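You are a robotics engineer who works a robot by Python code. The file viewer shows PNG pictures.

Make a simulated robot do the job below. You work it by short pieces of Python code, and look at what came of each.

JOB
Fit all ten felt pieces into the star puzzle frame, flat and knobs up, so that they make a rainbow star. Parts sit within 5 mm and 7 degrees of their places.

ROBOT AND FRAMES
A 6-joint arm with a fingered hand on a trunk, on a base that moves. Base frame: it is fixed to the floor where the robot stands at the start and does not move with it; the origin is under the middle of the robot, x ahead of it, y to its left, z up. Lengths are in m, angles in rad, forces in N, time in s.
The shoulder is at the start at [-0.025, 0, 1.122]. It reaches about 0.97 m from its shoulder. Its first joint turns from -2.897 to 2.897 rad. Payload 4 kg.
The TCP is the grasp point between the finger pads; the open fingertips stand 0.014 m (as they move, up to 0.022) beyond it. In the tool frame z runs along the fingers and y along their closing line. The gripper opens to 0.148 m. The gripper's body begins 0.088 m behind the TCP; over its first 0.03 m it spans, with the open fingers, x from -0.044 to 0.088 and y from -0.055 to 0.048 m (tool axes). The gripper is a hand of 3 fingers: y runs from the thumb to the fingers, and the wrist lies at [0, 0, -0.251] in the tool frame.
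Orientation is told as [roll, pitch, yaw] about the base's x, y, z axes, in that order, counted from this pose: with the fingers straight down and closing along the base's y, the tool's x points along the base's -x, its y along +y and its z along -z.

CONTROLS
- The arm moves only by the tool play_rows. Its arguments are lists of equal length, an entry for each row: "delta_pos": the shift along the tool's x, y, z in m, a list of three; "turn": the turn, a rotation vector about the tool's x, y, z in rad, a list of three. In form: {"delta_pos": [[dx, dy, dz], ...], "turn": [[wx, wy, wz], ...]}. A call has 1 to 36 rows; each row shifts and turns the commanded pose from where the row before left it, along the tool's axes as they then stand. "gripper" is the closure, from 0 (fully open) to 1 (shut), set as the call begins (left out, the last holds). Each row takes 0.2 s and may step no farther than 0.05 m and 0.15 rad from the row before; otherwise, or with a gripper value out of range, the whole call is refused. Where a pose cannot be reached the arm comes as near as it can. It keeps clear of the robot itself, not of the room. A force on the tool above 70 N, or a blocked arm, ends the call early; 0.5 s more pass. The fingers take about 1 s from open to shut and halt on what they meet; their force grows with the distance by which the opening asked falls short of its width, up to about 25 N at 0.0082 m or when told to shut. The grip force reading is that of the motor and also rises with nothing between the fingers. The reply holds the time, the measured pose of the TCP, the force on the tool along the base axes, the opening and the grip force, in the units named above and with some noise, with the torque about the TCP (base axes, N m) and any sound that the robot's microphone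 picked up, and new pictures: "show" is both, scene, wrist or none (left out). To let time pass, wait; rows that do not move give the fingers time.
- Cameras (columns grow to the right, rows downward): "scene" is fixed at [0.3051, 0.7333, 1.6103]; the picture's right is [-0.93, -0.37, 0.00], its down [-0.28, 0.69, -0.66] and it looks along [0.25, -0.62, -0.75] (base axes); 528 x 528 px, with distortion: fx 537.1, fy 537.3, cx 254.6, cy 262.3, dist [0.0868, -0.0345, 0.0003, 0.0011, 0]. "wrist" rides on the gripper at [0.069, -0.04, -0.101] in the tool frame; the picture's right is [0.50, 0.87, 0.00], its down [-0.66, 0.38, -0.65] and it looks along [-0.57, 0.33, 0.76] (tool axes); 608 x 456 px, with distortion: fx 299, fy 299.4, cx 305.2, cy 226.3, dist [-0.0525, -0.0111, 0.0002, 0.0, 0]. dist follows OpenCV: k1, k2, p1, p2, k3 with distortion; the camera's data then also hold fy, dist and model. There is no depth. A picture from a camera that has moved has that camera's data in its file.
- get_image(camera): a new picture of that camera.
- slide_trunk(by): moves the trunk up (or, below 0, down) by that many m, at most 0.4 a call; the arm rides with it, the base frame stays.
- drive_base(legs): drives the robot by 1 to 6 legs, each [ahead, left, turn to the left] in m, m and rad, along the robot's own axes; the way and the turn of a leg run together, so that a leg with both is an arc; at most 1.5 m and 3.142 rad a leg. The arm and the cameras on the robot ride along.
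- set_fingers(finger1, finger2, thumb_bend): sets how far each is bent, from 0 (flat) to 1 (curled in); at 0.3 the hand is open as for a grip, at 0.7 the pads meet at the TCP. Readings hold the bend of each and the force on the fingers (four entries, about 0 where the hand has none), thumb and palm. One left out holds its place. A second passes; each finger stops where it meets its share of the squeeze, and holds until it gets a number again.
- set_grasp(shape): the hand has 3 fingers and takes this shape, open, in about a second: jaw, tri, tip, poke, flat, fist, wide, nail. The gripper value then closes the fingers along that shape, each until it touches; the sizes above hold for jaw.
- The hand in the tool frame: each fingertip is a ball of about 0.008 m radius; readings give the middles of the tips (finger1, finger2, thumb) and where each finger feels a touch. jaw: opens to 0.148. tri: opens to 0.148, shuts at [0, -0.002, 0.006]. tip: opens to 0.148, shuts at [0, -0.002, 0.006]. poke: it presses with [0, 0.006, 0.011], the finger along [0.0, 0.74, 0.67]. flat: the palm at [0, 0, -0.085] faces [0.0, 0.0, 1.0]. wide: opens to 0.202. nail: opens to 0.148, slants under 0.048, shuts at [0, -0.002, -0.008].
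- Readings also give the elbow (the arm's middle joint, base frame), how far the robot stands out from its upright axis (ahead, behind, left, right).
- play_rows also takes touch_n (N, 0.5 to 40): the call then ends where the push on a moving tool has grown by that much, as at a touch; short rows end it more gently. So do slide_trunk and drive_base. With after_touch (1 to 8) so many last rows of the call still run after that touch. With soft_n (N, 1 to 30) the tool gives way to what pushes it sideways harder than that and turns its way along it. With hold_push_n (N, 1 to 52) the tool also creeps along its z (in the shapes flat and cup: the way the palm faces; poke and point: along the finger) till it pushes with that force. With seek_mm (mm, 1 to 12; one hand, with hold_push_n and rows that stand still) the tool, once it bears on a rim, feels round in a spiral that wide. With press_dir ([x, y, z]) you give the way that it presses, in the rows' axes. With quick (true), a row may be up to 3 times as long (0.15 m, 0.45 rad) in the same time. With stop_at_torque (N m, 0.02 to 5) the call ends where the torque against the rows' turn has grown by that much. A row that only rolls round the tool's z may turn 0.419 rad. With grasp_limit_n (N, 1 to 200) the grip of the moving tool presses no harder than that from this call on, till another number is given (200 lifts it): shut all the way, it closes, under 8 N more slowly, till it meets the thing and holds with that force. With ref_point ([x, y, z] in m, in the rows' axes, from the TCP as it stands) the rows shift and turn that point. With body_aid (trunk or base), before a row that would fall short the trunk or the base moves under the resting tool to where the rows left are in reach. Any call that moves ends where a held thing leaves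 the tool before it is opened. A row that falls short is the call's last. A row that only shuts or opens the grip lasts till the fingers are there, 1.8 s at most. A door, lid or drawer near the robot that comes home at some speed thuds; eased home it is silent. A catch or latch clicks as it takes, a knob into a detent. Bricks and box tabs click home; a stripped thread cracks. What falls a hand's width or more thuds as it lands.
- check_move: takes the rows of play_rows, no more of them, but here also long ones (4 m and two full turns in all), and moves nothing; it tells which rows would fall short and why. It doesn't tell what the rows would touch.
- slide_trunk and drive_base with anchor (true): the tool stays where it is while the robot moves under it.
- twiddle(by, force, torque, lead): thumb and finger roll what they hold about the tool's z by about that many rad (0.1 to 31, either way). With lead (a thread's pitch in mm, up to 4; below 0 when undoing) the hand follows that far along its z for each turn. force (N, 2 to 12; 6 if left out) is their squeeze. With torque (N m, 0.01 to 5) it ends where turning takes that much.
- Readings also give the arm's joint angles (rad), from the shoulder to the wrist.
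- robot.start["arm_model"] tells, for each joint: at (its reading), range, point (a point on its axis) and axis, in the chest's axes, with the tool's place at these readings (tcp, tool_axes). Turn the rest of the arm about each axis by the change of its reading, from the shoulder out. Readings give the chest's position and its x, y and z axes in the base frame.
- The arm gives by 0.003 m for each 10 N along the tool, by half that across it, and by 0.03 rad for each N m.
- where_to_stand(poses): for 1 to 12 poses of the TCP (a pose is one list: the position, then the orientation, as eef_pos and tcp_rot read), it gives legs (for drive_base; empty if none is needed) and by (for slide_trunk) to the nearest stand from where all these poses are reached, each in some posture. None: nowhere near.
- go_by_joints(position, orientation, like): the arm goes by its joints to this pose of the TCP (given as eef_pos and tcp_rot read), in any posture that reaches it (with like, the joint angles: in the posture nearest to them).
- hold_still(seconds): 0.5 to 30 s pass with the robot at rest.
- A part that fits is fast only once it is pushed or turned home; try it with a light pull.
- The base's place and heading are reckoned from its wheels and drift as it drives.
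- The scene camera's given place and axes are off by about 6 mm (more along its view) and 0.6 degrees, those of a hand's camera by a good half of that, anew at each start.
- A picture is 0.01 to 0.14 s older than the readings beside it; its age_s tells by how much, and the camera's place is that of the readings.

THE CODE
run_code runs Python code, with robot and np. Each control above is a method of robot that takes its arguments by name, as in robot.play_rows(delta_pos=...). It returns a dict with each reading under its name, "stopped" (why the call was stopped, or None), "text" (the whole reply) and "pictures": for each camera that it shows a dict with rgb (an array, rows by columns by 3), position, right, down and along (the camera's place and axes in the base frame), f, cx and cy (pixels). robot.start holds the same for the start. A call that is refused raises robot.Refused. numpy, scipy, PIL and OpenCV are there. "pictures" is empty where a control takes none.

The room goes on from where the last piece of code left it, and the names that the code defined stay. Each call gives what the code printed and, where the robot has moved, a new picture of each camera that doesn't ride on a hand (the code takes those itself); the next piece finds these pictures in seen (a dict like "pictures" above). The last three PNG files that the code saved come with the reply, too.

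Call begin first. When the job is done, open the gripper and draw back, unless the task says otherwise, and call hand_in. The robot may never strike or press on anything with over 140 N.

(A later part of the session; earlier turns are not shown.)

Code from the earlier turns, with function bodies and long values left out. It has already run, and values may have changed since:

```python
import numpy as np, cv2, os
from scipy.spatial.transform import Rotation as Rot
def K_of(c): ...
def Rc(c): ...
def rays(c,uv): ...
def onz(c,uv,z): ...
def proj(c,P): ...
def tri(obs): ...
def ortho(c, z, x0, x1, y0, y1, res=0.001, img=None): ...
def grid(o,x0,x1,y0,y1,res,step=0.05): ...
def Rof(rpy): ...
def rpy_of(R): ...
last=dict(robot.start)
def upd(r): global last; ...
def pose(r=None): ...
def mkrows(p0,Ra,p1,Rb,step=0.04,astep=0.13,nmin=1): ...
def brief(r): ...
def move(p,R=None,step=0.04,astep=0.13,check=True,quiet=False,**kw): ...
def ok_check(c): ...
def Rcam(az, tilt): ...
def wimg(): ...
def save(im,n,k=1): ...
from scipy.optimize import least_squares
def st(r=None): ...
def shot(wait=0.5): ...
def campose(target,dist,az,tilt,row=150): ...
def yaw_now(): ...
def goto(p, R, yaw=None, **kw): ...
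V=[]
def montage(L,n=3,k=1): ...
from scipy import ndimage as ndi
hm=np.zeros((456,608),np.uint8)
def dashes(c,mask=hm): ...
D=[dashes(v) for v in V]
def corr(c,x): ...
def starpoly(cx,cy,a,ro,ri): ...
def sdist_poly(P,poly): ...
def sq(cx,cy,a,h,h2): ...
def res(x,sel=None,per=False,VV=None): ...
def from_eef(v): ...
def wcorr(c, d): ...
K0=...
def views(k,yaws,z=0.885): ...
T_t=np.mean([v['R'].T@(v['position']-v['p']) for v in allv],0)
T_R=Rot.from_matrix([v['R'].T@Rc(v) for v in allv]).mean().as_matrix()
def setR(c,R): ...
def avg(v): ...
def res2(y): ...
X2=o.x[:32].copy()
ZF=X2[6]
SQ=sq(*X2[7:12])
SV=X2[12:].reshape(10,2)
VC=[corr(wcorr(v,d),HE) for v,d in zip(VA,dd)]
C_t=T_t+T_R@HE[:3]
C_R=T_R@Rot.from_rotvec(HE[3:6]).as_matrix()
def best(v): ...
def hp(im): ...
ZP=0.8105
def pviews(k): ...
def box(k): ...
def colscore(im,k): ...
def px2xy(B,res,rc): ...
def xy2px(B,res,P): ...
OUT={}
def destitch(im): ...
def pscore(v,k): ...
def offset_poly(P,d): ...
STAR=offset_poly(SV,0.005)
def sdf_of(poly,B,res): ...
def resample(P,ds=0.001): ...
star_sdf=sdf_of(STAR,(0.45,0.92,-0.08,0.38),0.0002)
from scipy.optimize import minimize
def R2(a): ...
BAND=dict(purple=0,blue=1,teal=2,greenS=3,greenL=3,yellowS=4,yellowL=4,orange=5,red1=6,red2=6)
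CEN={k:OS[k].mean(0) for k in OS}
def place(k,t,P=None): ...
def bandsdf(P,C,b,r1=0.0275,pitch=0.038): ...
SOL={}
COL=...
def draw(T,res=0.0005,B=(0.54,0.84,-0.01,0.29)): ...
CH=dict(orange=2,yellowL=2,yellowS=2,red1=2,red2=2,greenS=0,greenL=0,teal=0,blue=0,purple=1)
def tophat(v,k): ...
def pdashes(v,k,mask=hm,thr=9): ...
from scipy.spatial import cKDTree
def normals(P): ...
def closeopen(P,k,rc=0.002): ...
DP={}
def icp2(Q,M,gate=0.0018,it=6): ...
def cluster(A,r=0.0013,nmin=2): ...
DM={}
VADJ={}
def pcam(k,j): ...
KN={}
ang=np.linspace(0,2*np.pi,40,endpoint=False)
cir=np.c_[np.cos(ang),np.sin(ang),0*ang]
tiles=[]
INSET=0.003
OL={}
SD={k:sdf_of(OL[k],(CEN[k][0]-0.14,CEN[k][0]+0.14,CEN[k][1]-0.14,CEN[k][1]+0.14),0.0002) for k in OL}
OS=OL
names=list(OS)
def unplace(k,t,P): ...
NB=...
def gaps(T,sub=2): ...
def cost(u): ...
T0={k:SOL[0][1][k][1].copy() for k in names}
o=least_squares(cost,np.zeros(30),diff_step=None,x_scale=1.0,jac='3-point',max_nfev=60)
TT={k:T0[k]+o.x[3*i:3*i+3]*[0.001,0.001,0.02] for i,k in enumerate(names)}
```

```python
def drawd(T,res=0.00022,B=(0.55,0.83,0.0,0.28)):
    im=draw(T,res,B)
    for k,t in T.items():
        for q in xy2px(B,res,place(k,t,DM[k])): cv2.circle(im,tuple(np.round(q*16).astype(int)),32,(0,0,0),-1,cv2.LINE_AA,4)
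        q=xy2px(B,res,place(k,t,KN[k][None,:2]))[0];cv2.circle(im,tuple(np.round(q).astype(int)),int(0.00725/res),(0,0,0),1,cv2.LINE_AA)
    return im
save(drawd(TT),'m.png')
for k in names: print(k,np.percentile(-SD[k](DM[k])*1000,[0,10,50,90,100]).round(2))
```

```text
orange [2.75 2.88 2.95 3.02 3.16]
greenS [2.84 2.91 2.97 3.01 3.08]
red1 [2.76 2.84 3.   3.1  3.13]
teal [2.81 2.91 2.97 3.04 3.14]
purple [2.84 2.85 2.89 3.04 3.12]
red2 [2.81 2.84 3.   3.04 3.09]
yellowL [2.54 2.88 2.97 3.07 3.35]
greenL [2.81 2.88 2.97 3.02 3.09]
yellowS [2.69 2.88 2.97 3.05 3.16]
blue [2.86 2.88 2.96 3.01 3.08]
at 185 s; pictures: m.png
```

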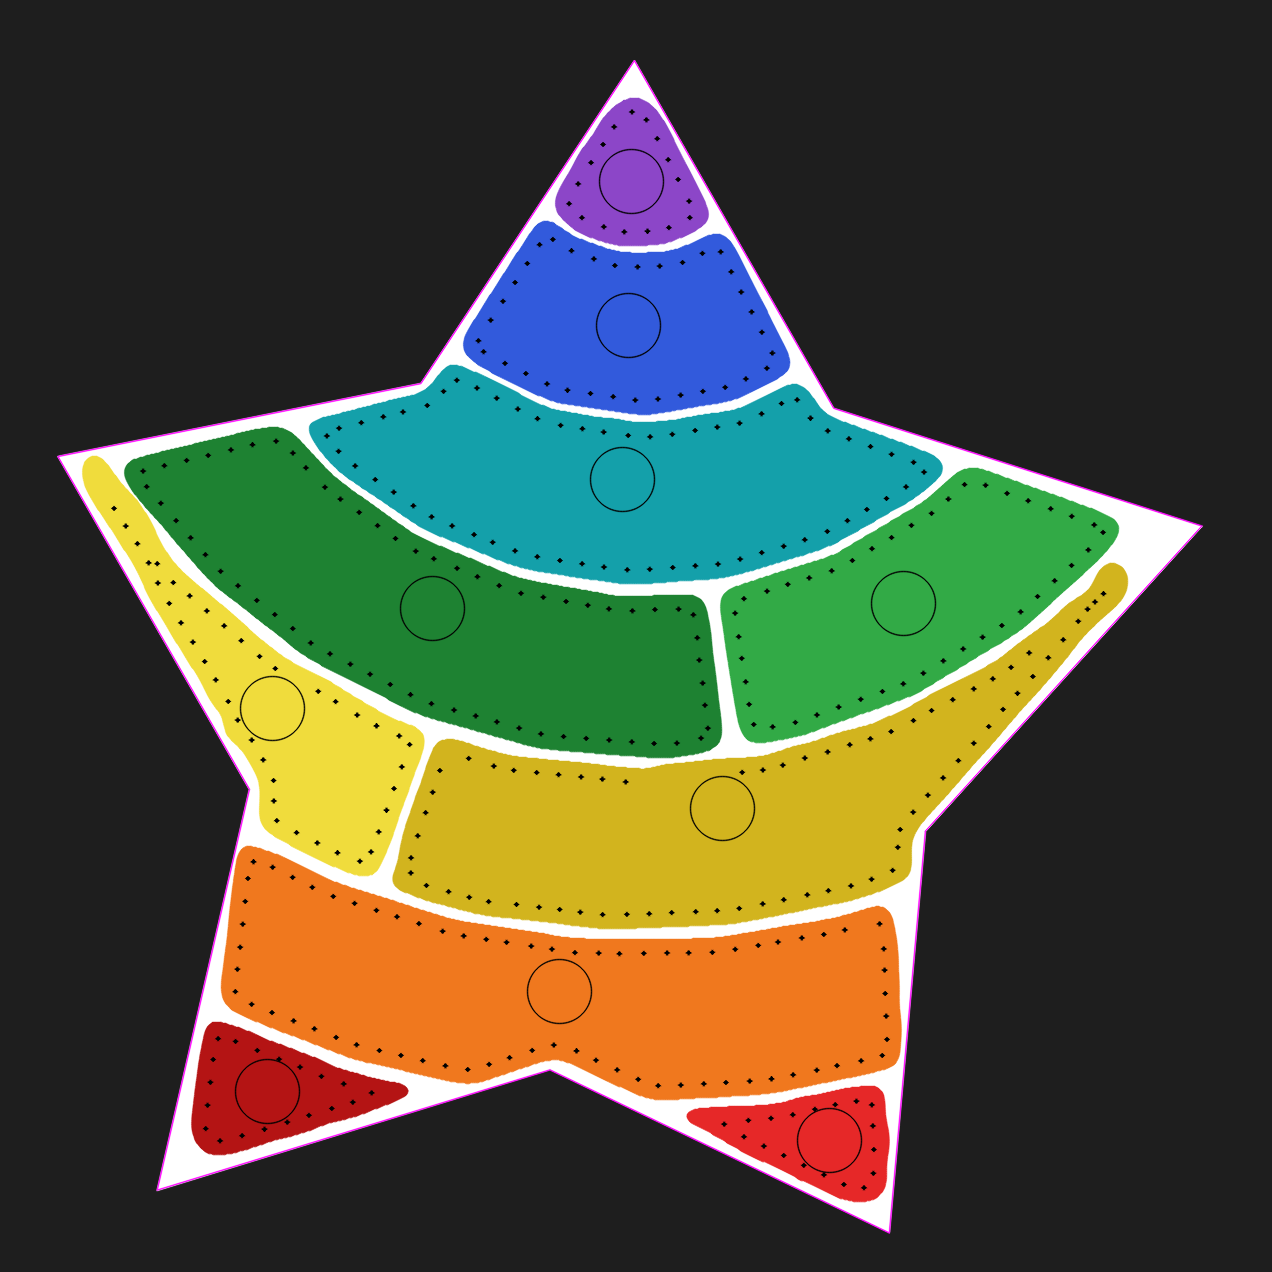

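```python
import itertools
def allgaps(T,sub=4,pairs=None):
    g={}
    for k in T: g[(k,'frame')]=-star_sdf(place(k,T[k],OS[k][::sub]))
    for a,b in pairs:
        g[(a,b)]=SD[b](unplace(b,T[b],place(a,T[a],OS[a][::sub])))
    return g
PAIRS=[(a,b) for a in names for b in names if (BAND[b]-BAND[a]==1) or (BAND[a]==BAND[b] and a<b)]
def joint(T0,gap=0.003,nf=40):
    def cost(u):
        T={k:T0[k]+u[3*i:3*i+3]*[0.001,0.001,0.02] for i,k in enumerate(names)}
        return np.concatenate([np.clip(gap-g,0,None)*1000 for g in allgaps(T,4,PAIRS).values()])
    o=least_squares(cost,np.zeros(30),jac='3-point',max_nfev=nf)
    return o.cost,{k:T0[k]+o.x[3*i:3*i+3]*[0.001,0.001,0.02] for i,k in enumerate(names)}
# start each hypothesis from the tip-0 layout turned about the star's middle
ctr=STAR.mean(0);RESJ={}
for tip in range(0,10,2):
    A=STAR-ctr;Bm=np.roll(STAR,-tip,0)-ctr;H=A.T@Bm;a=np.arctan2(H[0,1]-H[1,0],H[0,0]+H[1,1])
    T0={k:np.r_[R2(a)@(t[:2]-ctr)+ctr,t[2]+a] for k,t in TT.items()}
    RESJ[tip]=joint(T0);print(tip,round(RESJ[tip][0],1))
save(montage([draw(RESJ[t][1]) for t in RESJ],3),'m.png')
```

```text
0 231.7
2 820.9
4 111.3
6 537.4
8 518.4
at 185 s; pictures: m.png
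```

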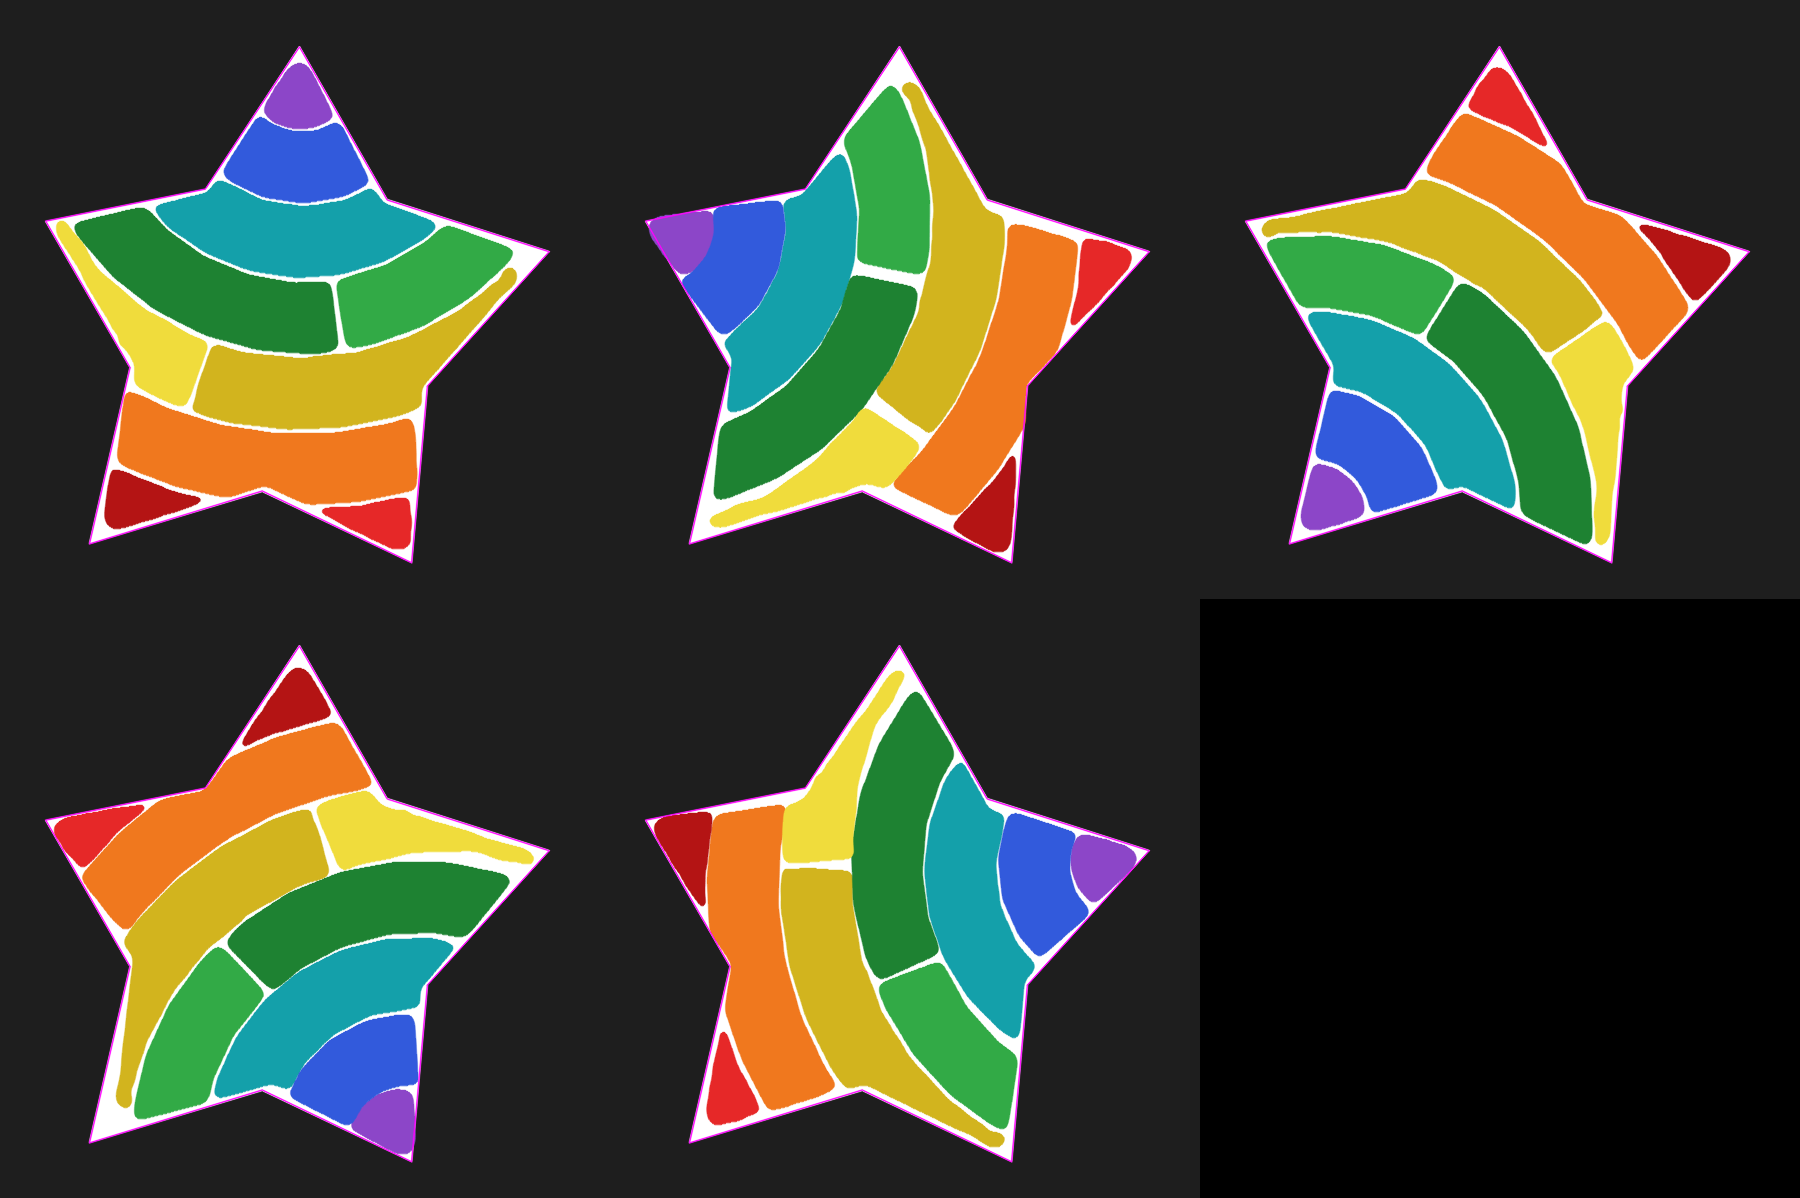

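```python
TT_far=dict(TT)
c4,T4=joint(RESJ[4][1],0.0032,60)
for da in (0,2.1,-2.1):
    Ts=dict(T4)
    Ts['red1']=np.r_[T4['red2'][:2],T4['red1'][2]+da];Ts['red2']=np.r_[T4['red1'][:2],T4['red2'][2]-da]
    print('swap',da,round(joint(Ts,0.0032,30)[0],1),'vs',round(c4,1))
TT=T4
for kk,g in gaps(TT).items(): print(kk,round(g.min()*1000,2),np.round(np.median(g[g<0.0035])*1000,2),(g<0.0035).sum())
for k in names: print(k,TT[k].round(4),place(k,TT[k],KN[k][None,:2]).round(4),np.degrees((TT[k][2]+np.pi)%(2*np.pi)-np.pi).round(1))
save(drawd(TT),'m.png')
```

```text
swap 0 647.1 vs 198.4
swap 2.1 253.3 vs 198.4
swap -2.1 724.3 vs 198.4
('orange', 'frame') 2.07 2.45 113
('greenS', 'frame') 2.24 2.33 36
('red1', 'frame') 1.96 2.43 65
('teal', 'frame') 1.95 2.33 71
('purple', 'frame') 2.12 2.41 55
('red2', 'frame') 2.33 2.5 69
('yellowL', 'frame') 1.89 2.42 82
('greenL', 'frame') 2.21 2.31 36
('yellowS', 'frame') 1.51 2.39 88
('blue', 'frame') 2.23 2.38 66
('purple', 'blue') 2.37 2.61 35
('blue', 'teal') 2.31 2.58 75
('teal', 'greenS') 2.27 2.43 56
('teal', 'greenL') 2.23 2.52 96
('greenS', 'greenL') 2.2 2.31 30
('greenL', 'yellowS') 1.52 2.59 94
('greenL', 'yellowL') 2.23 2.47 55
('greenS', 'yellowL') 2.19 2.47 98
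('yellowS', 'yellowL') 2.04 2.33 31
('yellowS', 'orange') 2.53 2.8 21
('yellowL', 'orange') 2.17 2.56 112
('orange', 'red1') 2.32 2.57 43
('orange', 'red2') 2.33 2.62 45
orange [0.7268 0.1096 6.2481] [[0.7269 0.1075]] -2.0
greenS [0.7008 0.21   7.1092] [[0.7007 0.2092]] 47.3
red1 [0.7859 0.1355 5.8922] [[0.7901 0.1401]] -22.4
teal [0.6392 0.1804 2.9822] [[0.6398 0.1798]] 170.9
purple [0.5905 0.2252 3.164 ] [[0.5904 0.2253]] -178.7
red2 [0.7113 0.0478 6.7024] [[0.7097 0.0444]] 24.0
yellowL [0.7154 0.1685 3.119 ] [[0.7137 0.1571]] 178.7
greenL [0.6346 0.1299 6.2565] [[0.6354 0.1293]] -1.5
yellowS [0.6271 0.0916 6.3852] [[0.6364 0.0907]] 5.8
blue [0.6132 0.2035 3.1272] [[0.6143 0.2031]] 179.2
at 185 s; pictures: m.png
```

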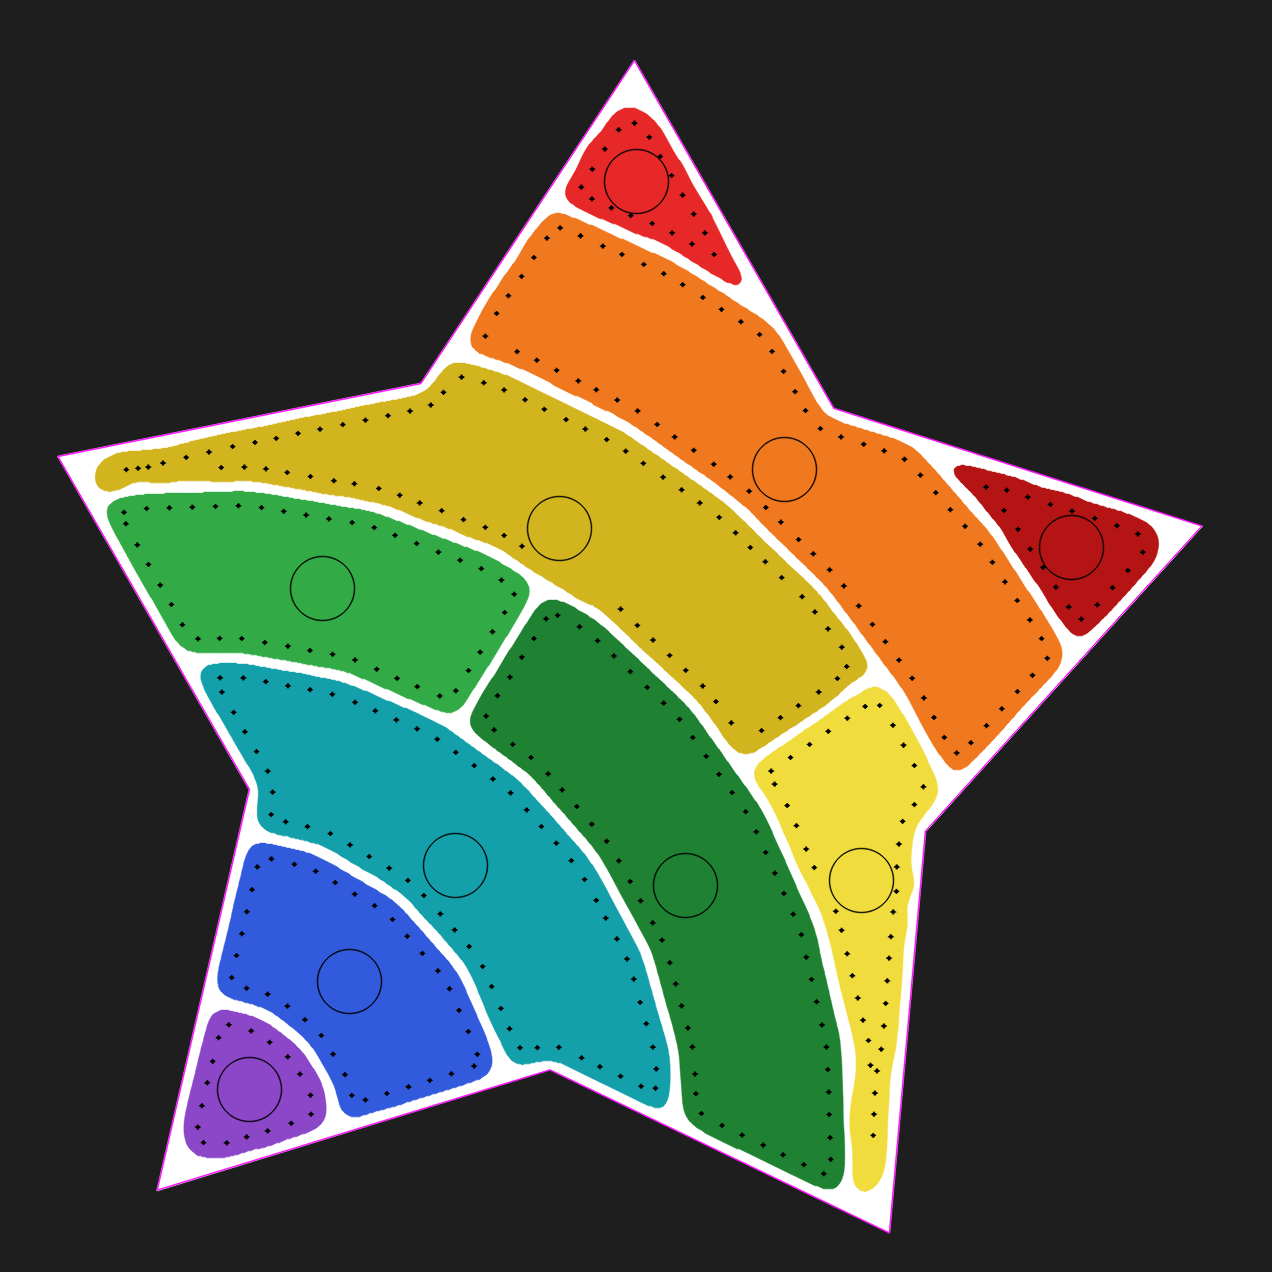

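```python
import pickle
pickle.dump(dict(TT=TT,OS=OS,DM=DM,KN=KN,CEN=CEN,X2=X2,STAR=STAR,T_t=T_t,T_R=T_R),open('model.pkl','wb'))
goto([0.69,0.14,0.92],Rof([0,0,-1.6]),yaw=-1.6)
Z3=[[0,0,0]]
def grip(g,n=3,**kw):
    r=upd(robot.play_rows(delta_pos=Z3*n,turn=Z3*n,gripper=g,**kw));return r
ims=[]
for shp in ('tri','tip','jaw'):
    upd(robot.set_grasp(shape=shp))
    for g in (0.6,0.8,0.88):
        r=grip(g);print(shp,g,r['grip_width'],r['bend'],r['fingertips'])
    ims.append(wimg()['rgb']);ims.append(cv2.resize(robot.get_image(camera='scene')['pictures']['scene']['rgb'][100:252,100:303],(608,456),interpolation=cv2.INTER_CUBIC))
save(montage(ims,2),'m.png')
```

```text
t 187.6 pos [0.6913, 0.1409, 0.9211] rot [0.006, -0.004, -1.6] F [-0.1, 0.1, 0.7] w 0.148 gf 0.1 stopped None
tri 0.6 0.0597 [0.54, 0.54, 0.53] [[0.0326, 0.0192, 0.0065], [-0.0322, 0.0178, 0.0062], [0.0002, -0.0376, 0.0064]]
tri 0.8 0.0293 [0.62, 0.62, 0.62] [[0.0186, 0.0112, 0.0065], [-0.0192, 0.0115, 0.0062], [0.0, -0.0225, 0.0062]]
tri 0.88 0.017 [0.65, 0.65, 0.65] [[0.0152, 0.0078, 0.0058], [-0.0151, 0.0079, 0.0066], [-0.0003, -0.0171, 0.0064]]
tip 0.6 0.06 [0.54, 0.54, 0.54] [[0.0331, 0.0186, 0.006], [-0.0322, 0.019, 0.0055], [0.0001, -0.0378, 0.0057]]
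tip 0.8 0.0288 [0.62, 0.63, 0.62] [[0.019, 0.0108, 0.0058], [-0.0196, 0.0103, 0.0056], [0.0004, -0.0212, 0.0055]]
tip 0.88 0.0169 [0.65, 0.65, 0.65] [[0.0141, 0.009, 0.0065], [-0.0134, 0.0074, 0.0062], [-0.0003, -0.0178, 0.0065]]
jaw 0.6 0.0593 [0.55, 0.55, 0.54] [[0.032, 0.0179, 0.0046], [-0.0307, 0.0189, 0.0051], [-0.0007, -0.0367, 0.0053]]
jaw 0.8 0.0297 [0.62, 0.62, 0.62] [[0.0201, 0.011, 0.006], [-0.0189, 0.0114, 0.0056], [0.0, -0.0211, 0.0059]]
jaw 0.88 0.0159 [0.7, 0.71, 0.66] [[0.0081, 0.004, 0.0026], [-0.0078, 0.0039, 0.0032], [-0.0001, -0.011, 0.0034]]
at 206 s; pictures: scene, m.png
```

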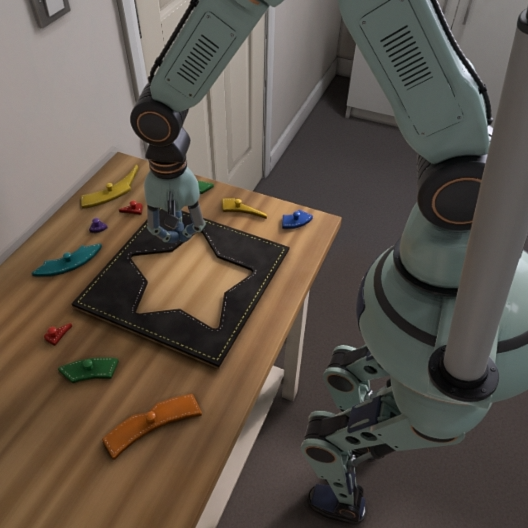

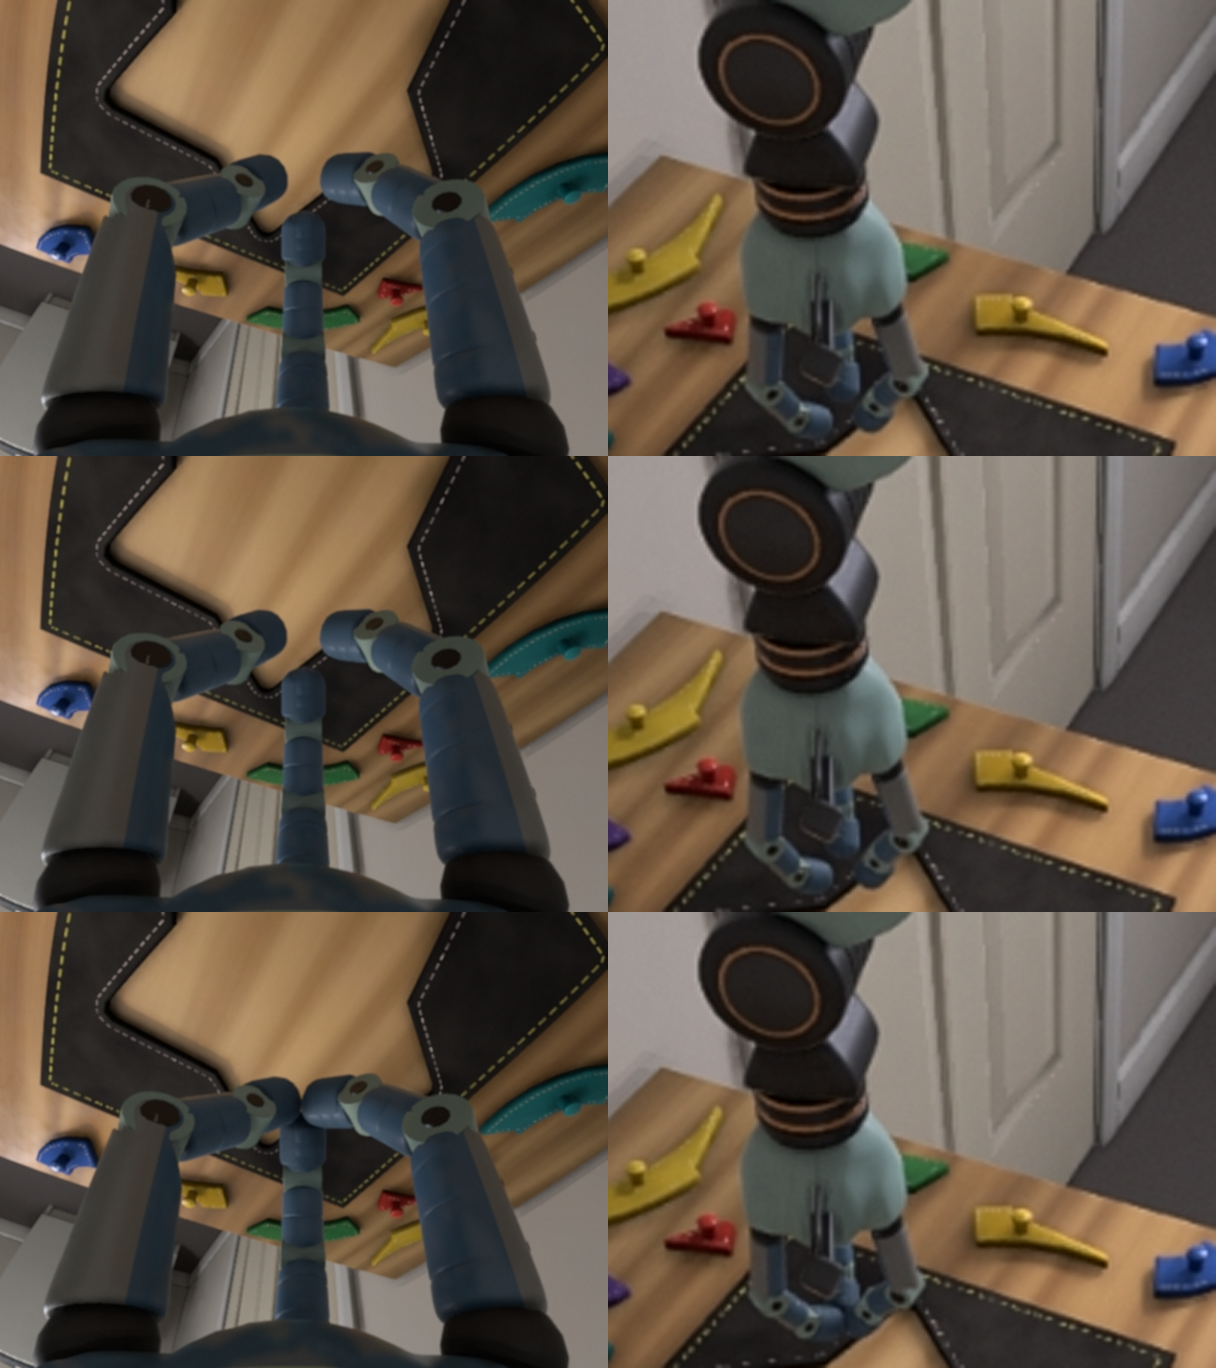

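```python
L=[]
for v,d in zip(VC,D):
    P=onz(v,d[:,:2],ZF);el=np.abs(rays(v,d[:,:2])[:,2]);rng=np.linalg.norm(P-v['position'],axis=1);P=P[:,:2]
    d1=sdist_poly(P,SQ)[3];d2=sdist_poly(P,SV);tt=np.where(d2[1]%2==0,d2[2],1-d2[2])
    ok=((d1<0.0012)|(d2[3]<0.0012)|((d2[3]<0.007)&(tt<0.2)))&(el>0.6)&(rng<0.36)
    L.append(P[ok])
FM=cluster(np.vstack(L),0.0016,3);print(len(FM),[round(float(np.median(cKDTree(FM).query(l)[0])*1000),2) for l in L])
FM3=np.c_[FM,np.full(len(FM),ZF)]
def blobs(v,ch=None,thr=10):
    g=v['rgb'].astype(np.float32);g=g.mean(2) if ch is None else g[...,ch]
    g=cv2.GaussianBlur(g,(0,0),0.7)
    th=g-cv2.morphologyEx(g,cv2.MORPH_OPEN,cv2.getStructuringElement(cv2.MORPH_ELLIPSE,(7,7)))
    pk=(th==ndi.maximum_filter(th,5))&(th>thr);out=[];yy,xx=np.mgrid[-4:5,-4:5]
    for y,x in zip(*np.nonzero(pk)):
        if min(x,y)<6 or x>601 or y>449: continue
        w=th[y-4:y+5,x-4:x+5]-0.5*th[y,x];lab,_=ndi.label(w>0);w=np.where(lab==lab[4,4],w,0)
        out.append((x+(w*xx).sum()/w.sum(),y+(w*yy).sum()/w.sum()))
    return np.array(out)
def tool_of(c):
    R=Rc(c)@C_R.T;return np.array(c['position'])-R@C_t,R
def loc(v,verbose=False):
    c0=best(v);uv=dashes(v,np.zeros_like(hm))[:,:2];b=blobs(v)
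    uv=b[cKDTree(b).query(uv)[1]];tr=cKDTree(uv);d=np.zeros(6)
    vis=(FM3-c0['position']);vis=(vis@c0['along']>0.6*np.linalg.norm(vis,axis=1))&(-vis[:,2]>0.5*np.linalg.norm(vis,axis=1));F=FM3[vis]
    for gate in (3.0,2.0,1.2,1.0):
        e,i=tr.query(proj(wcorr(c0,d),F));ok=e<gate
        if ok.sum()<8: return c0,0,9
        f=lambda u:np.r_[(proj(wcorr(c0,u*0.001),F[ok])-uv[i[ok]]).ravel()/0.3,u[:3]/0.6,u[3:]/1.5]
        o=least_squares(f,d*1000,loss='soft_l1');d=o.x*0.001
    e=tr.query(proj(wcorr(c0,d),F))[0]
    if verbose: print('loc',ok.sum(),np.median(e[ok]).round(2),(d*1000).round(2))
    return wcorr(c0,d),int(ok.sum()),float(np.median(e[ok]))
for v in V[4:9]: loc(v,True)
upd(robot.set_grasp(shape='tri'));grip(0.8)
move([0.68,0.15,0.84],Rof([0,0,-1.6]))
v=shot();c,_,_=loc(v,True);print(tool_of(c)[0],v['p'])
r=move([0.68,0.15,0.815],Rof([0,0,-1.6]),step=0.002,touch_n=2.5)
v=shot();c,_,_=loc(v,True);print(tool_of(c)[0],v['p'],last['force'],last['fingertips'],last['finger forces']);save(v['rgb'],'w.png',2)
move([0.68,0.15,0.86],Rof([0,0,-1.6]))
```

```text
242 [0.25, 0.18, 0.22, 0.21, 0.21, 0.28, 0.28, 0.28, 0.34, 0.34, 0.27, 0.21, 0.32, 0.17]
loc 189 0.18 [-0.47 -0.23  0.06 -2.77 -0.94 -0.57]
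loc 115 0.22 [ 0.18 -0.62  0.43  0.23 -0.67 -0.21]
loc 116 0.23 [ 0.01  0.27  0.27  0.19 -0.04  0.29]
loc 117 0.29 [ 0.27 -0.05 -0.61 -0.43  0.17  0.45]
loc 98 0.26 [ 0.46 -0.17  0.51  0.75 -0.04 -0.02]
t 211.2 pos [0.6786, 0.1479, 0.8371] rot [-0.006, 0.003, -1.594] F [0.6, 0.4, 0.3] w 0.0299 gf 0.0 stopped None
loc 58 0.32 [-0.34 -0.42 -0.14  0.42  1.41  1.13]
[0.67839359 0.14744602 0.83771735] [0.6786 0.1483 0.8372]
t 214.2 pos [0.6796, 0.1503, 0.8239] rot [-0.003, 0.002, -1.596] F [0.5, -0.1, -0.5] w 0.0302 gf 0.1 stopped stopped in row 10: the force on the tool changed by as much as was asked; the commanded pose now lies on the row's line, as far along as the tool got
loc 46 0.27 [-0.17 -0.02  0.1   0.41  0.99  0.66]
[0.6790834  0.15069082 0.82354402] [0.6796 0.1503 0.8239] [-0.2, -0.2, 0.0] [[0.0197, 0.0109, 0.0057], [-0.0197, 0.0122, 0.006], [0.0002, -0.0228, 0.0065]] [0.1, 0.3, 0.1, 0.0, 0.0, 0.0]
t 215.4 pos [0.6784, 0.1517, 0.8591] rot [-0.004, 0.004, -1.603] F [1.2, 0.4, 0.1] w 0.0303 gf 0.1 stopped None
at 215 s; pictures: scene, w.png
```

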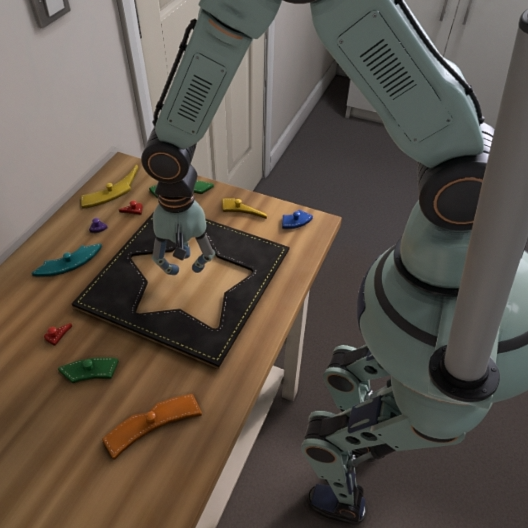

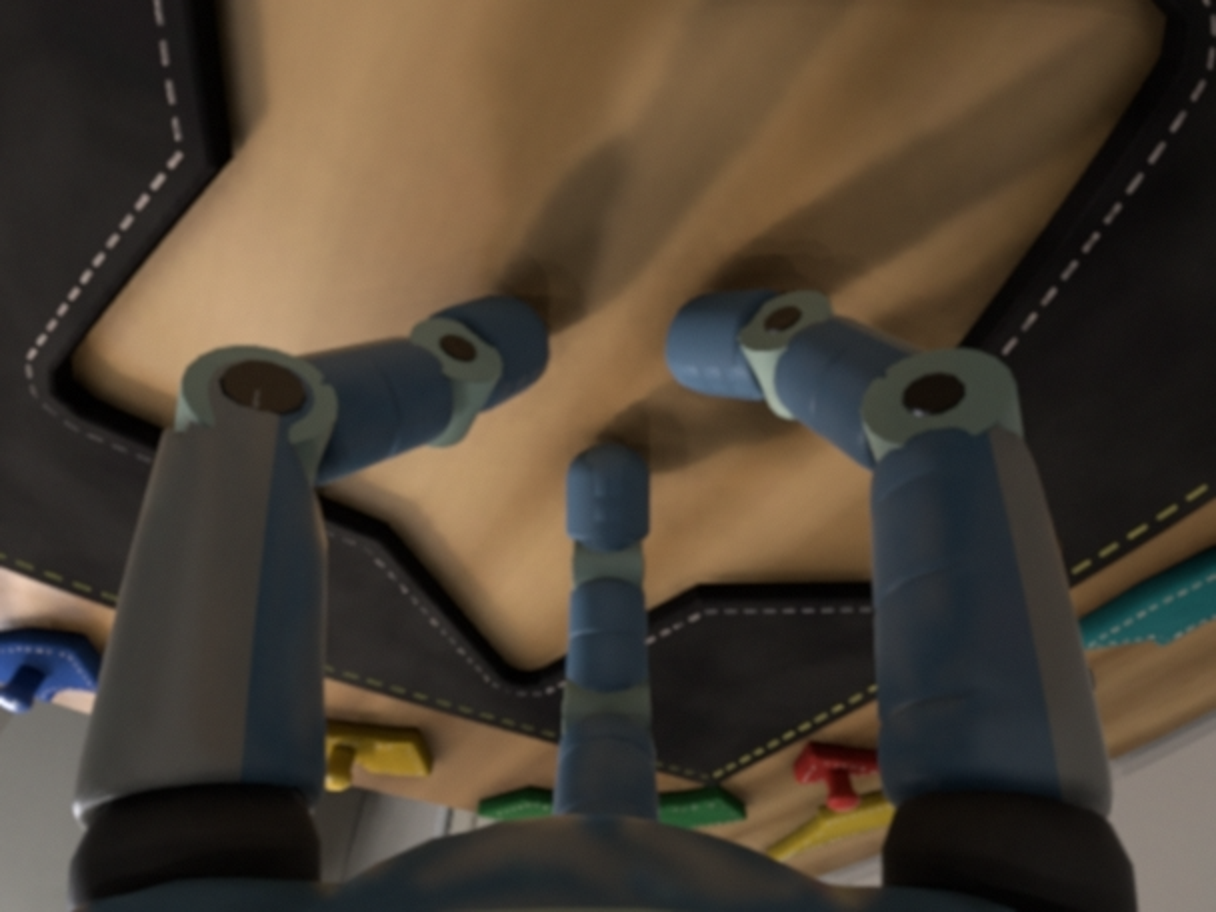

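```python
ZFL=0.8096
M3={k:np.c_[DM[k]-KN[k][:2],np.zeros(len(DM[k]))] for k in names}
O3={k:np.c_[OS[k]-KN[k][:2],np.zeros(len(OS[k]))] for k in names}
def Rz(a): return Rot.from_rotvec([0,0,a]).as_matrix()
def wrap(a): return (a+np.pi)%(2*np.pi)-np.pi
GOAL={k:(place(k,TT[k],KN[k][None,:2])[0],wrap(TT[k][2])) for k in names}
def fitp(c,k,t0,R0_,sxy=0.002,sz=0.001,stilt=0.01,syaw=0.06,search=(0.002,0.06),verbose=True):
    uv=blobs(c,CH[k],7);tr=cKDTree(uv);m=M3[k]
    best_=(-1,)
    for da in np.arange(-search[1],search[1]+1e-9,0.012 if len(m)>25 else 0.03):
        W=m@(Rz(da)@R0_).T+t0
        g=np.arange(-search[0],search[0]+1e-9,0.0005);DX=np.array([(a,b,0) for a in g for b in g])
        e=tr.query(proj(c,(W[None]+DX[:,None]).reshape(-1,3)))[0].reshape(len(DX),-1)
        s_=np.exp(-0.5*(e/1.2)**2).sum(1);i=s_.argmax()
        if s_[i]>best_[0]: best_=(s_[i],DX[i],da)
    u=np.r_[best_[1],0,0,best_[2]]*1000
    P=lambda u,mm:mm@(Rot.from_rotvec(u[3:]*0.001).as_matrix()@R0_).T+t0+u[:3]*0.001
    sig=np.array([sxy,sxy,sz,stilt,stilt,syaw])*1000
    for gate in (2.5,2.0,1.4,1.2):
        e,i=tr.query(proj(c,P(u,m)));ok=e<gate
        o=least_squares(lambda u:np.r_[(proj(c,P(u,m[ok]))-uv[i[ok]]).ravel()/0.35,u/sig],u,loss='soft_l1');u=o.x
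    e=tr.query(proj(c,P(u,m)))[0];ok=e<1.2
    sd=np.sqrt(np.diag(np.linalg.pinv(o.jac.T@o.jac)))
    t=t0+u[:3]*0.001;R=Rot.from_rotvec(u[3:]*0.001).as_matrix()@R0_
    if verbose: print(k,'n',ok.sum(),'/',len(m),'err',np.median(e[ok]).round(2),'t',t.round(4),'rpy deg',np.degrees(Rot.from_matrix(R).as_euler('xyz')).round(2),'sd',sd.round(1))
    return t,R,int(ok.sum())
def overlay(c,items,k_=2,star=True):
    im=cv2.resize(c['rgb'],None,fx=k_,fy=k_,interpolation=cv2.INTER_CUBIC)
    im=(255*(im/255.)**0.8).astype(np.uint8)
    def q(P):
        P=P[(P-c['position'])@c['along']>0.5*np.linalg.norm(P-c['position'],axis=1)]
        return np.round(((proj(c,P)+0.5)*k_-0.5)*16).astype(np.int32) if len(P) else []
    if star:
        for p_ in q(np.c_[resample(STAR,0.002),np.full(len(resample(STAR,0.002)),ZF)]): cv2.circle(im,tuple(p_),12,(255,0,255),-1,cv2.LINE_AA,4)
    for k,t,R in items:
        for p_ in q(O3[k][::4]@R.T+t): cv2.circle(im,tuple(p_),12,(255,255,255),-1,cv2.LINE_AA,4)
        for p_ in q(M3[k]@R.T+t): cv2.circle(im,tuple(p_),20,(0,255,255),-1,cv2.LINE_AA,4)
    return im
def settle():
    return upd(robot.hold_still(seconds=0.5))
def rel(dp,drot=None,step=0.01,nmin=1,**kw):
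    # shift by a world vector and turn by a world rotation vector from the commanded pose
    p0,Ra=pose();Rb=Ra if drot is None else Rot.from_rotvec(drot).as_matrix()@Ra
    a,b=mkrows(p0,Ra,p0+np.array(dp,float),Rb,step,0.1,nmin)
    return upd(robot.play_rows(delta_pos=a,turn=b,**kw))
CUR={k:(np.r_[KN[k][:2],ZP],np.eye(3)) for k in names}
def aim(k,Rg,dz,verbose=True):
    # look, and return the world correction that brings the tips round the knob at dz above the grasp height
    v=shot();c=best(v);t,R,n_=fitp(c,k,*CUR[k],sz=0.0007,stilt=0.003,verbose=verbose)
    p,Rt=tool_of(c)
    want=t+[0,0,HB+dz]-Rg@np.array([0,0,0.006])
    return want-p,Rot.from_matrix(Rg@Rt.T).as_rotvec(),c,t,R
HB=0.0095
k='greenL';psi=np.radians(-25);Rg=Rof([0,0,psi])
move([0.69,0.1,0.88],quiet=True);goto([*KN[k][:2],0.875],Rg,yaw=psi);settle();move([*KN[k][:2],0.85],Rg)
d,w,c,t,R=aim(k,Rg,0.024);print(d*1000,w*1000)
save(overlay(c,[(k,t,R)]),'w.png')
```

```text
t 218.4 pos [0.8158, -0.0972, 0.8757] rot [0.003, 0.007, -0.434] F [-0.5, 0.6, -0.2] w 0.0303 gf 0.2 stopped None
t 219.5 pos [0.8179, -0.0947, 0.8497] rot [0.0, -0.01, -0.437] F [-0.3, 0.0, -0.1] w 0.0303 gf 0.0 stopped None
greenL n 48 / 62 err 0.34 t [ 0.8182 -0.0951  0.81  ] rpy deg [ 0.04  0.04 -0.07] sd [0.1 0.  0.1 2.5 2.3 0.8]
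[-0.18138062 -0.74261564  0.43262908] [2.92102811 8.00094803 1.31586991]
at 220 s; pictures: scene, w.png
```

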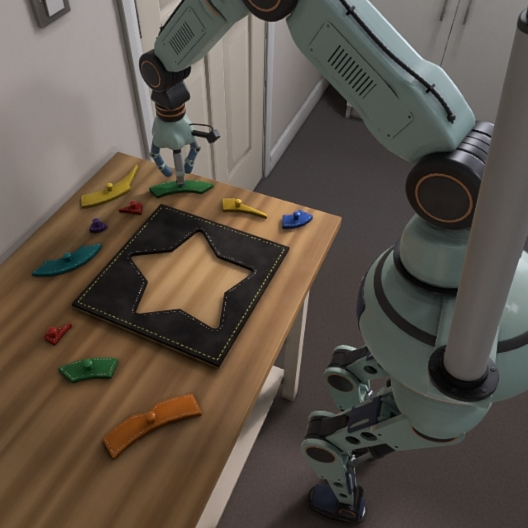

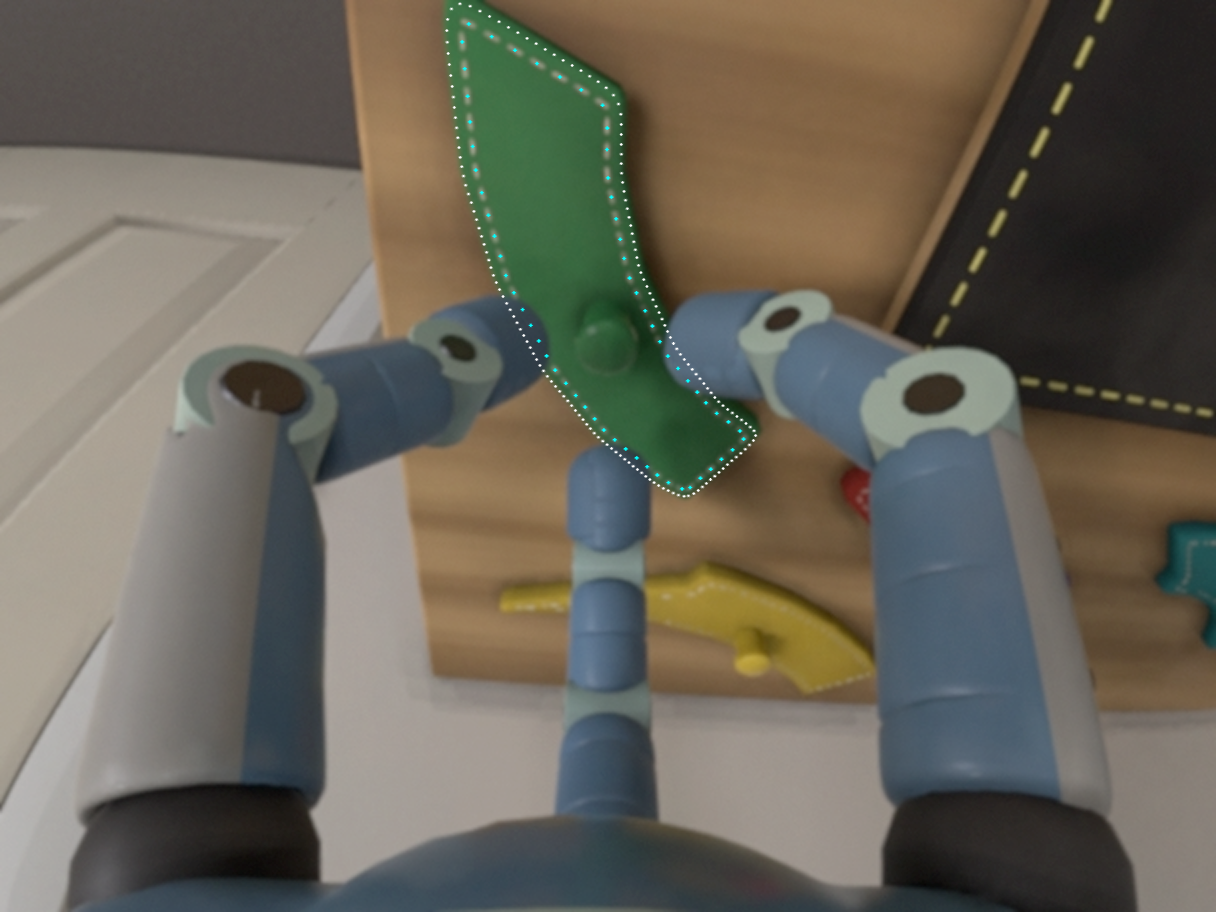

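```python
r=rel(d+[0,0,-0.024],w,step=0.004,touch_n=4);brief(r)
d,w,c,t,R=aim(k,Rg,0.0);print(d*1000,w*1000)
if np.linalg.norm(d)>0.0006:
    rel(d,w,nmin=2);d,w,c,t,R=aim(k,Rg,0.0);print(d*1000,w*1000)
a=overlay(c,[(k,t,R)])
r=grip(1.0,8,grasp_limit_n=10);brief(r);print(r['fingertips'],r['finger forces'])
v=shot();c=best(v);t,R,_=fitp(c,k,t,R,stilt=0.03,sz=0.002);p_,Rt=tool_of(c);print('in tool',Rt.T@(t-p_))
b=overlay(c,[(k,t,R)])
save(np.hstack([a[:700,200:1000],b[:700,200:1000]]),'w.png')
```

```text
t 221.7 pos [0.8203, -0.0961, 0.8274] rot [-0.001, 0.008, -0.435] F [1.0, 1.1, -0.4] w 0.0303 gf 0.0 stopped None
greenL n 44 / 62 err 0.46 t [ 0.8186 -0.0964  0.8105] rpy deg [-0.  0. -0.] sd [0.1 0.  0.1 2.5 2.2 0.8]
[-0.98976312 -0.39007329 -0.8243381 ] [-1.56604025 -7.0048438  -0.34438446]
greenL n 45 / 62 err 0.39 t [ 0.8173 -0.0956  0.8099] rpy deg [-0.17 -0.02  0.08] sd [0.  0.  0.1 3.  2.2 0.8]
[-0.4305306  -0.19087053  0.03943307] [-4.69286524  1.80797496 -0.53345494]
t 225.7 pos [0.818, -0.0957, 0.8257] rot [0.004, 0.001, -0.436] F [-0.8, -0.3, 0.9] w 0.0099 gf 7.2 stopped None
[[0.0112, 0.0068, 0.005], [-0.0104, 0.0065, 0.0058], [-0.0001, -0.0123, 0.0059]] [5.9, 6.3, 0.1, 0.0, 5.8, 0.0]
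greenL n 40 / 62 err 0.32 t [ 0.8167 -0.0949  0.8107] rpy deg [ 0.59  0.98 -2.76] sd [0.1 0.  0.1 4.8 3.4 0.8]
in tool [0.00112322 0.00003376 0.01463709]
at 226 s; pictures: scene, w.png
```

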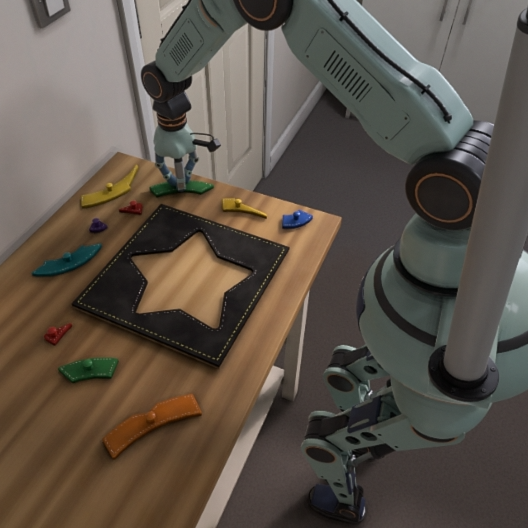

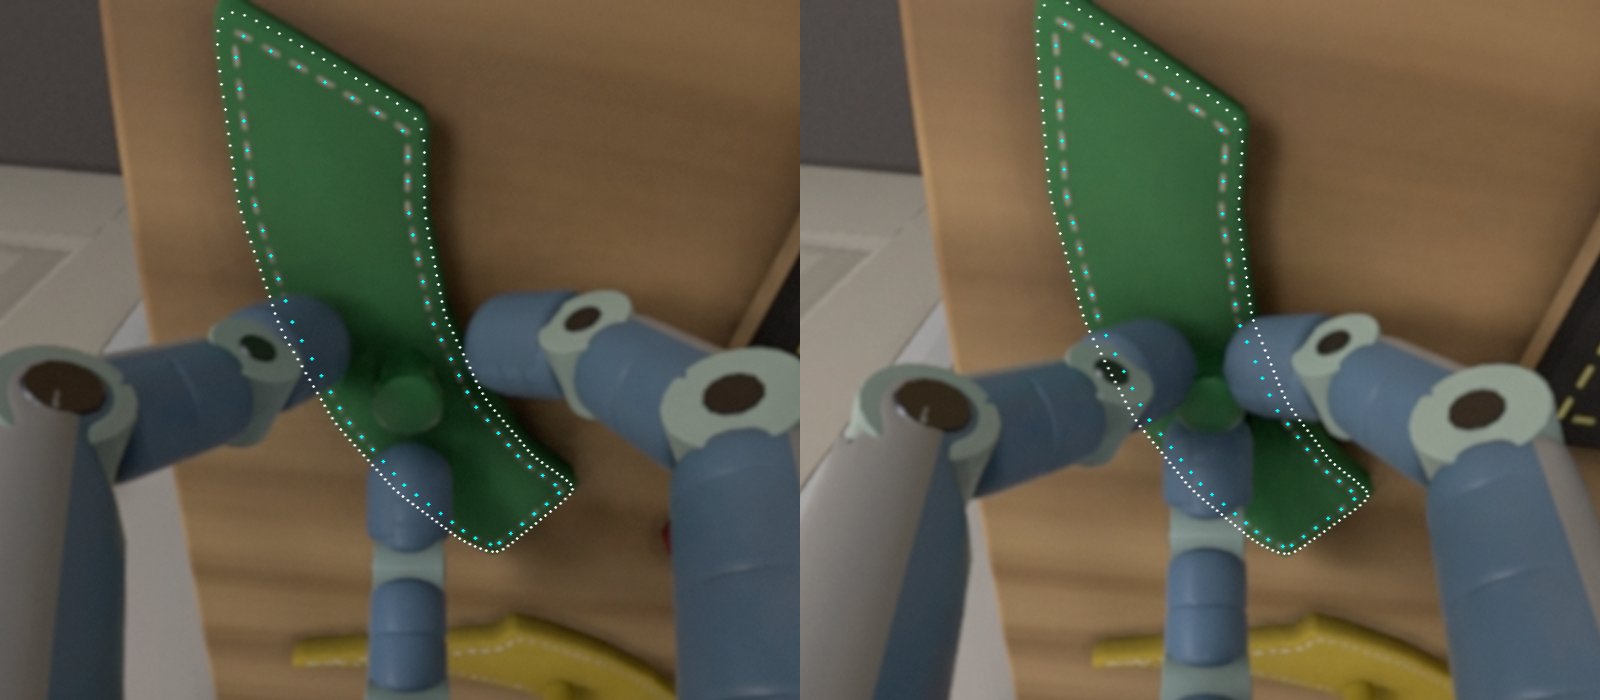

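```python
INH={}
def inhand(k,c,t,R):
    p_,Rt=tool_of(c);INH[k]=(Rt.T@(t-p_),Rt.T@R)
def look(k,useloc=True,verbose=True,**kw):
    v=shot()
    if useloc: c,n_,e_=loc(v)
    else: c,n_,e_=best(v),0,0
    p_,Rt=tool_of(c)
    a=dict(sxy=0.001,sz=0.0007,stilt=0.015,syaw=0.03,search=(0.0015,0.05));a.update(kw)
    if verbose: print('[frame pts %d err %.2f]'%(n_,e_),end=' ')
    t,R,m_=fitp(c,k,p_+Rt@INH[k][0],Rt@INH[k][1],verbose=verbose,**a)
    inhand(k,c,t,R)
    return c,t,R
def goalpose(k,z): return np.r_[GOAL[k][0],z],Rz(GOAL[k][1])
def toolfor(k,z):
    tg,Rgo=goalpose(k,z);Rt=Rgo@INH[k][1].T;return tg-Rt@INH[k][0],Rt
def err(k,t,R):
    tg,Rgo=goalpose(k,t[2]);E=(O3[k]@R.T+t)-(O3[k]@Rgo.T+tg)
    return np.linalg.norm(E[:,:2],axis=1).max(),np.abs(E[:,2]).max()
inhand(k,c,t,R)
r=rel([0,0,0.024],step=0.006);r=rel([0,0,0.04],step=0.02);brief(r)
c,t,R=look(k,False);print(INH[k][0],np.degrees(Rot.from_matrix(INH[k][1]@Rz(0).T@Rg).as_rotvec()))
pt,Rt=toolfor(k,0.875);goto(pt,Rt,step=0.03);settle()
pt,Rt=toolfor(k,0.832);move(pt,Rt,step=0.012)
c,t,R=look(k);print(np.array(err(k,t,R))*1000,GOAL[k])
save(overlay(c,[(k,t,R)]),'w.png')
```

```text
t 228.7 pos [0.8187, -0.0961, 0.8905] rot [0.004, 0.001, -0.436] F [0.6, 0.8, -0.9] w 0.0097 gf 7.0 stopped None
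[frame pts 0 err 0.00] greenL n 38 / 62 err 0.35 t [ 0.8184 -0.096   0.875 ] rpy deg [ 0.09  0.1  -2.5 ] sd [0.1 0.  0.1 5.3 3.6 0.8]
[ 0.00103829 -0.00026935  0.0147618 ] [0.30365522 0.10770562 2.49133025]
t 231.6 pos [0.6368, 0.1269, 0.8871] rot [0.001, -0.01, -0.42] F [-0.2, 0.6, -0.2] w 0.0097 gf 6.8 stopped None
t 233.3 pos [0.6353, 0.1309, 0.8491] rot [0.009, -0.001, -0.421] F [-0.3, -0.9, 0.3] w 0.0097 gf 7.0 stopped None
[frame pts 80 err 0.27] greenL n 33 / 62 err 0.35 t [0.6356 0.1309 0.8341] rpy deg [ 1.02  1.28 -6.26] sd [0.1 0.  0.1 5.8 4.1 0.9]
[7.54769883 1.1190464 ] (array([0.63539492, 0.12930181]), np.float64(-0.02668733636862264))
at 234 s; pictures: scene, w.png
```

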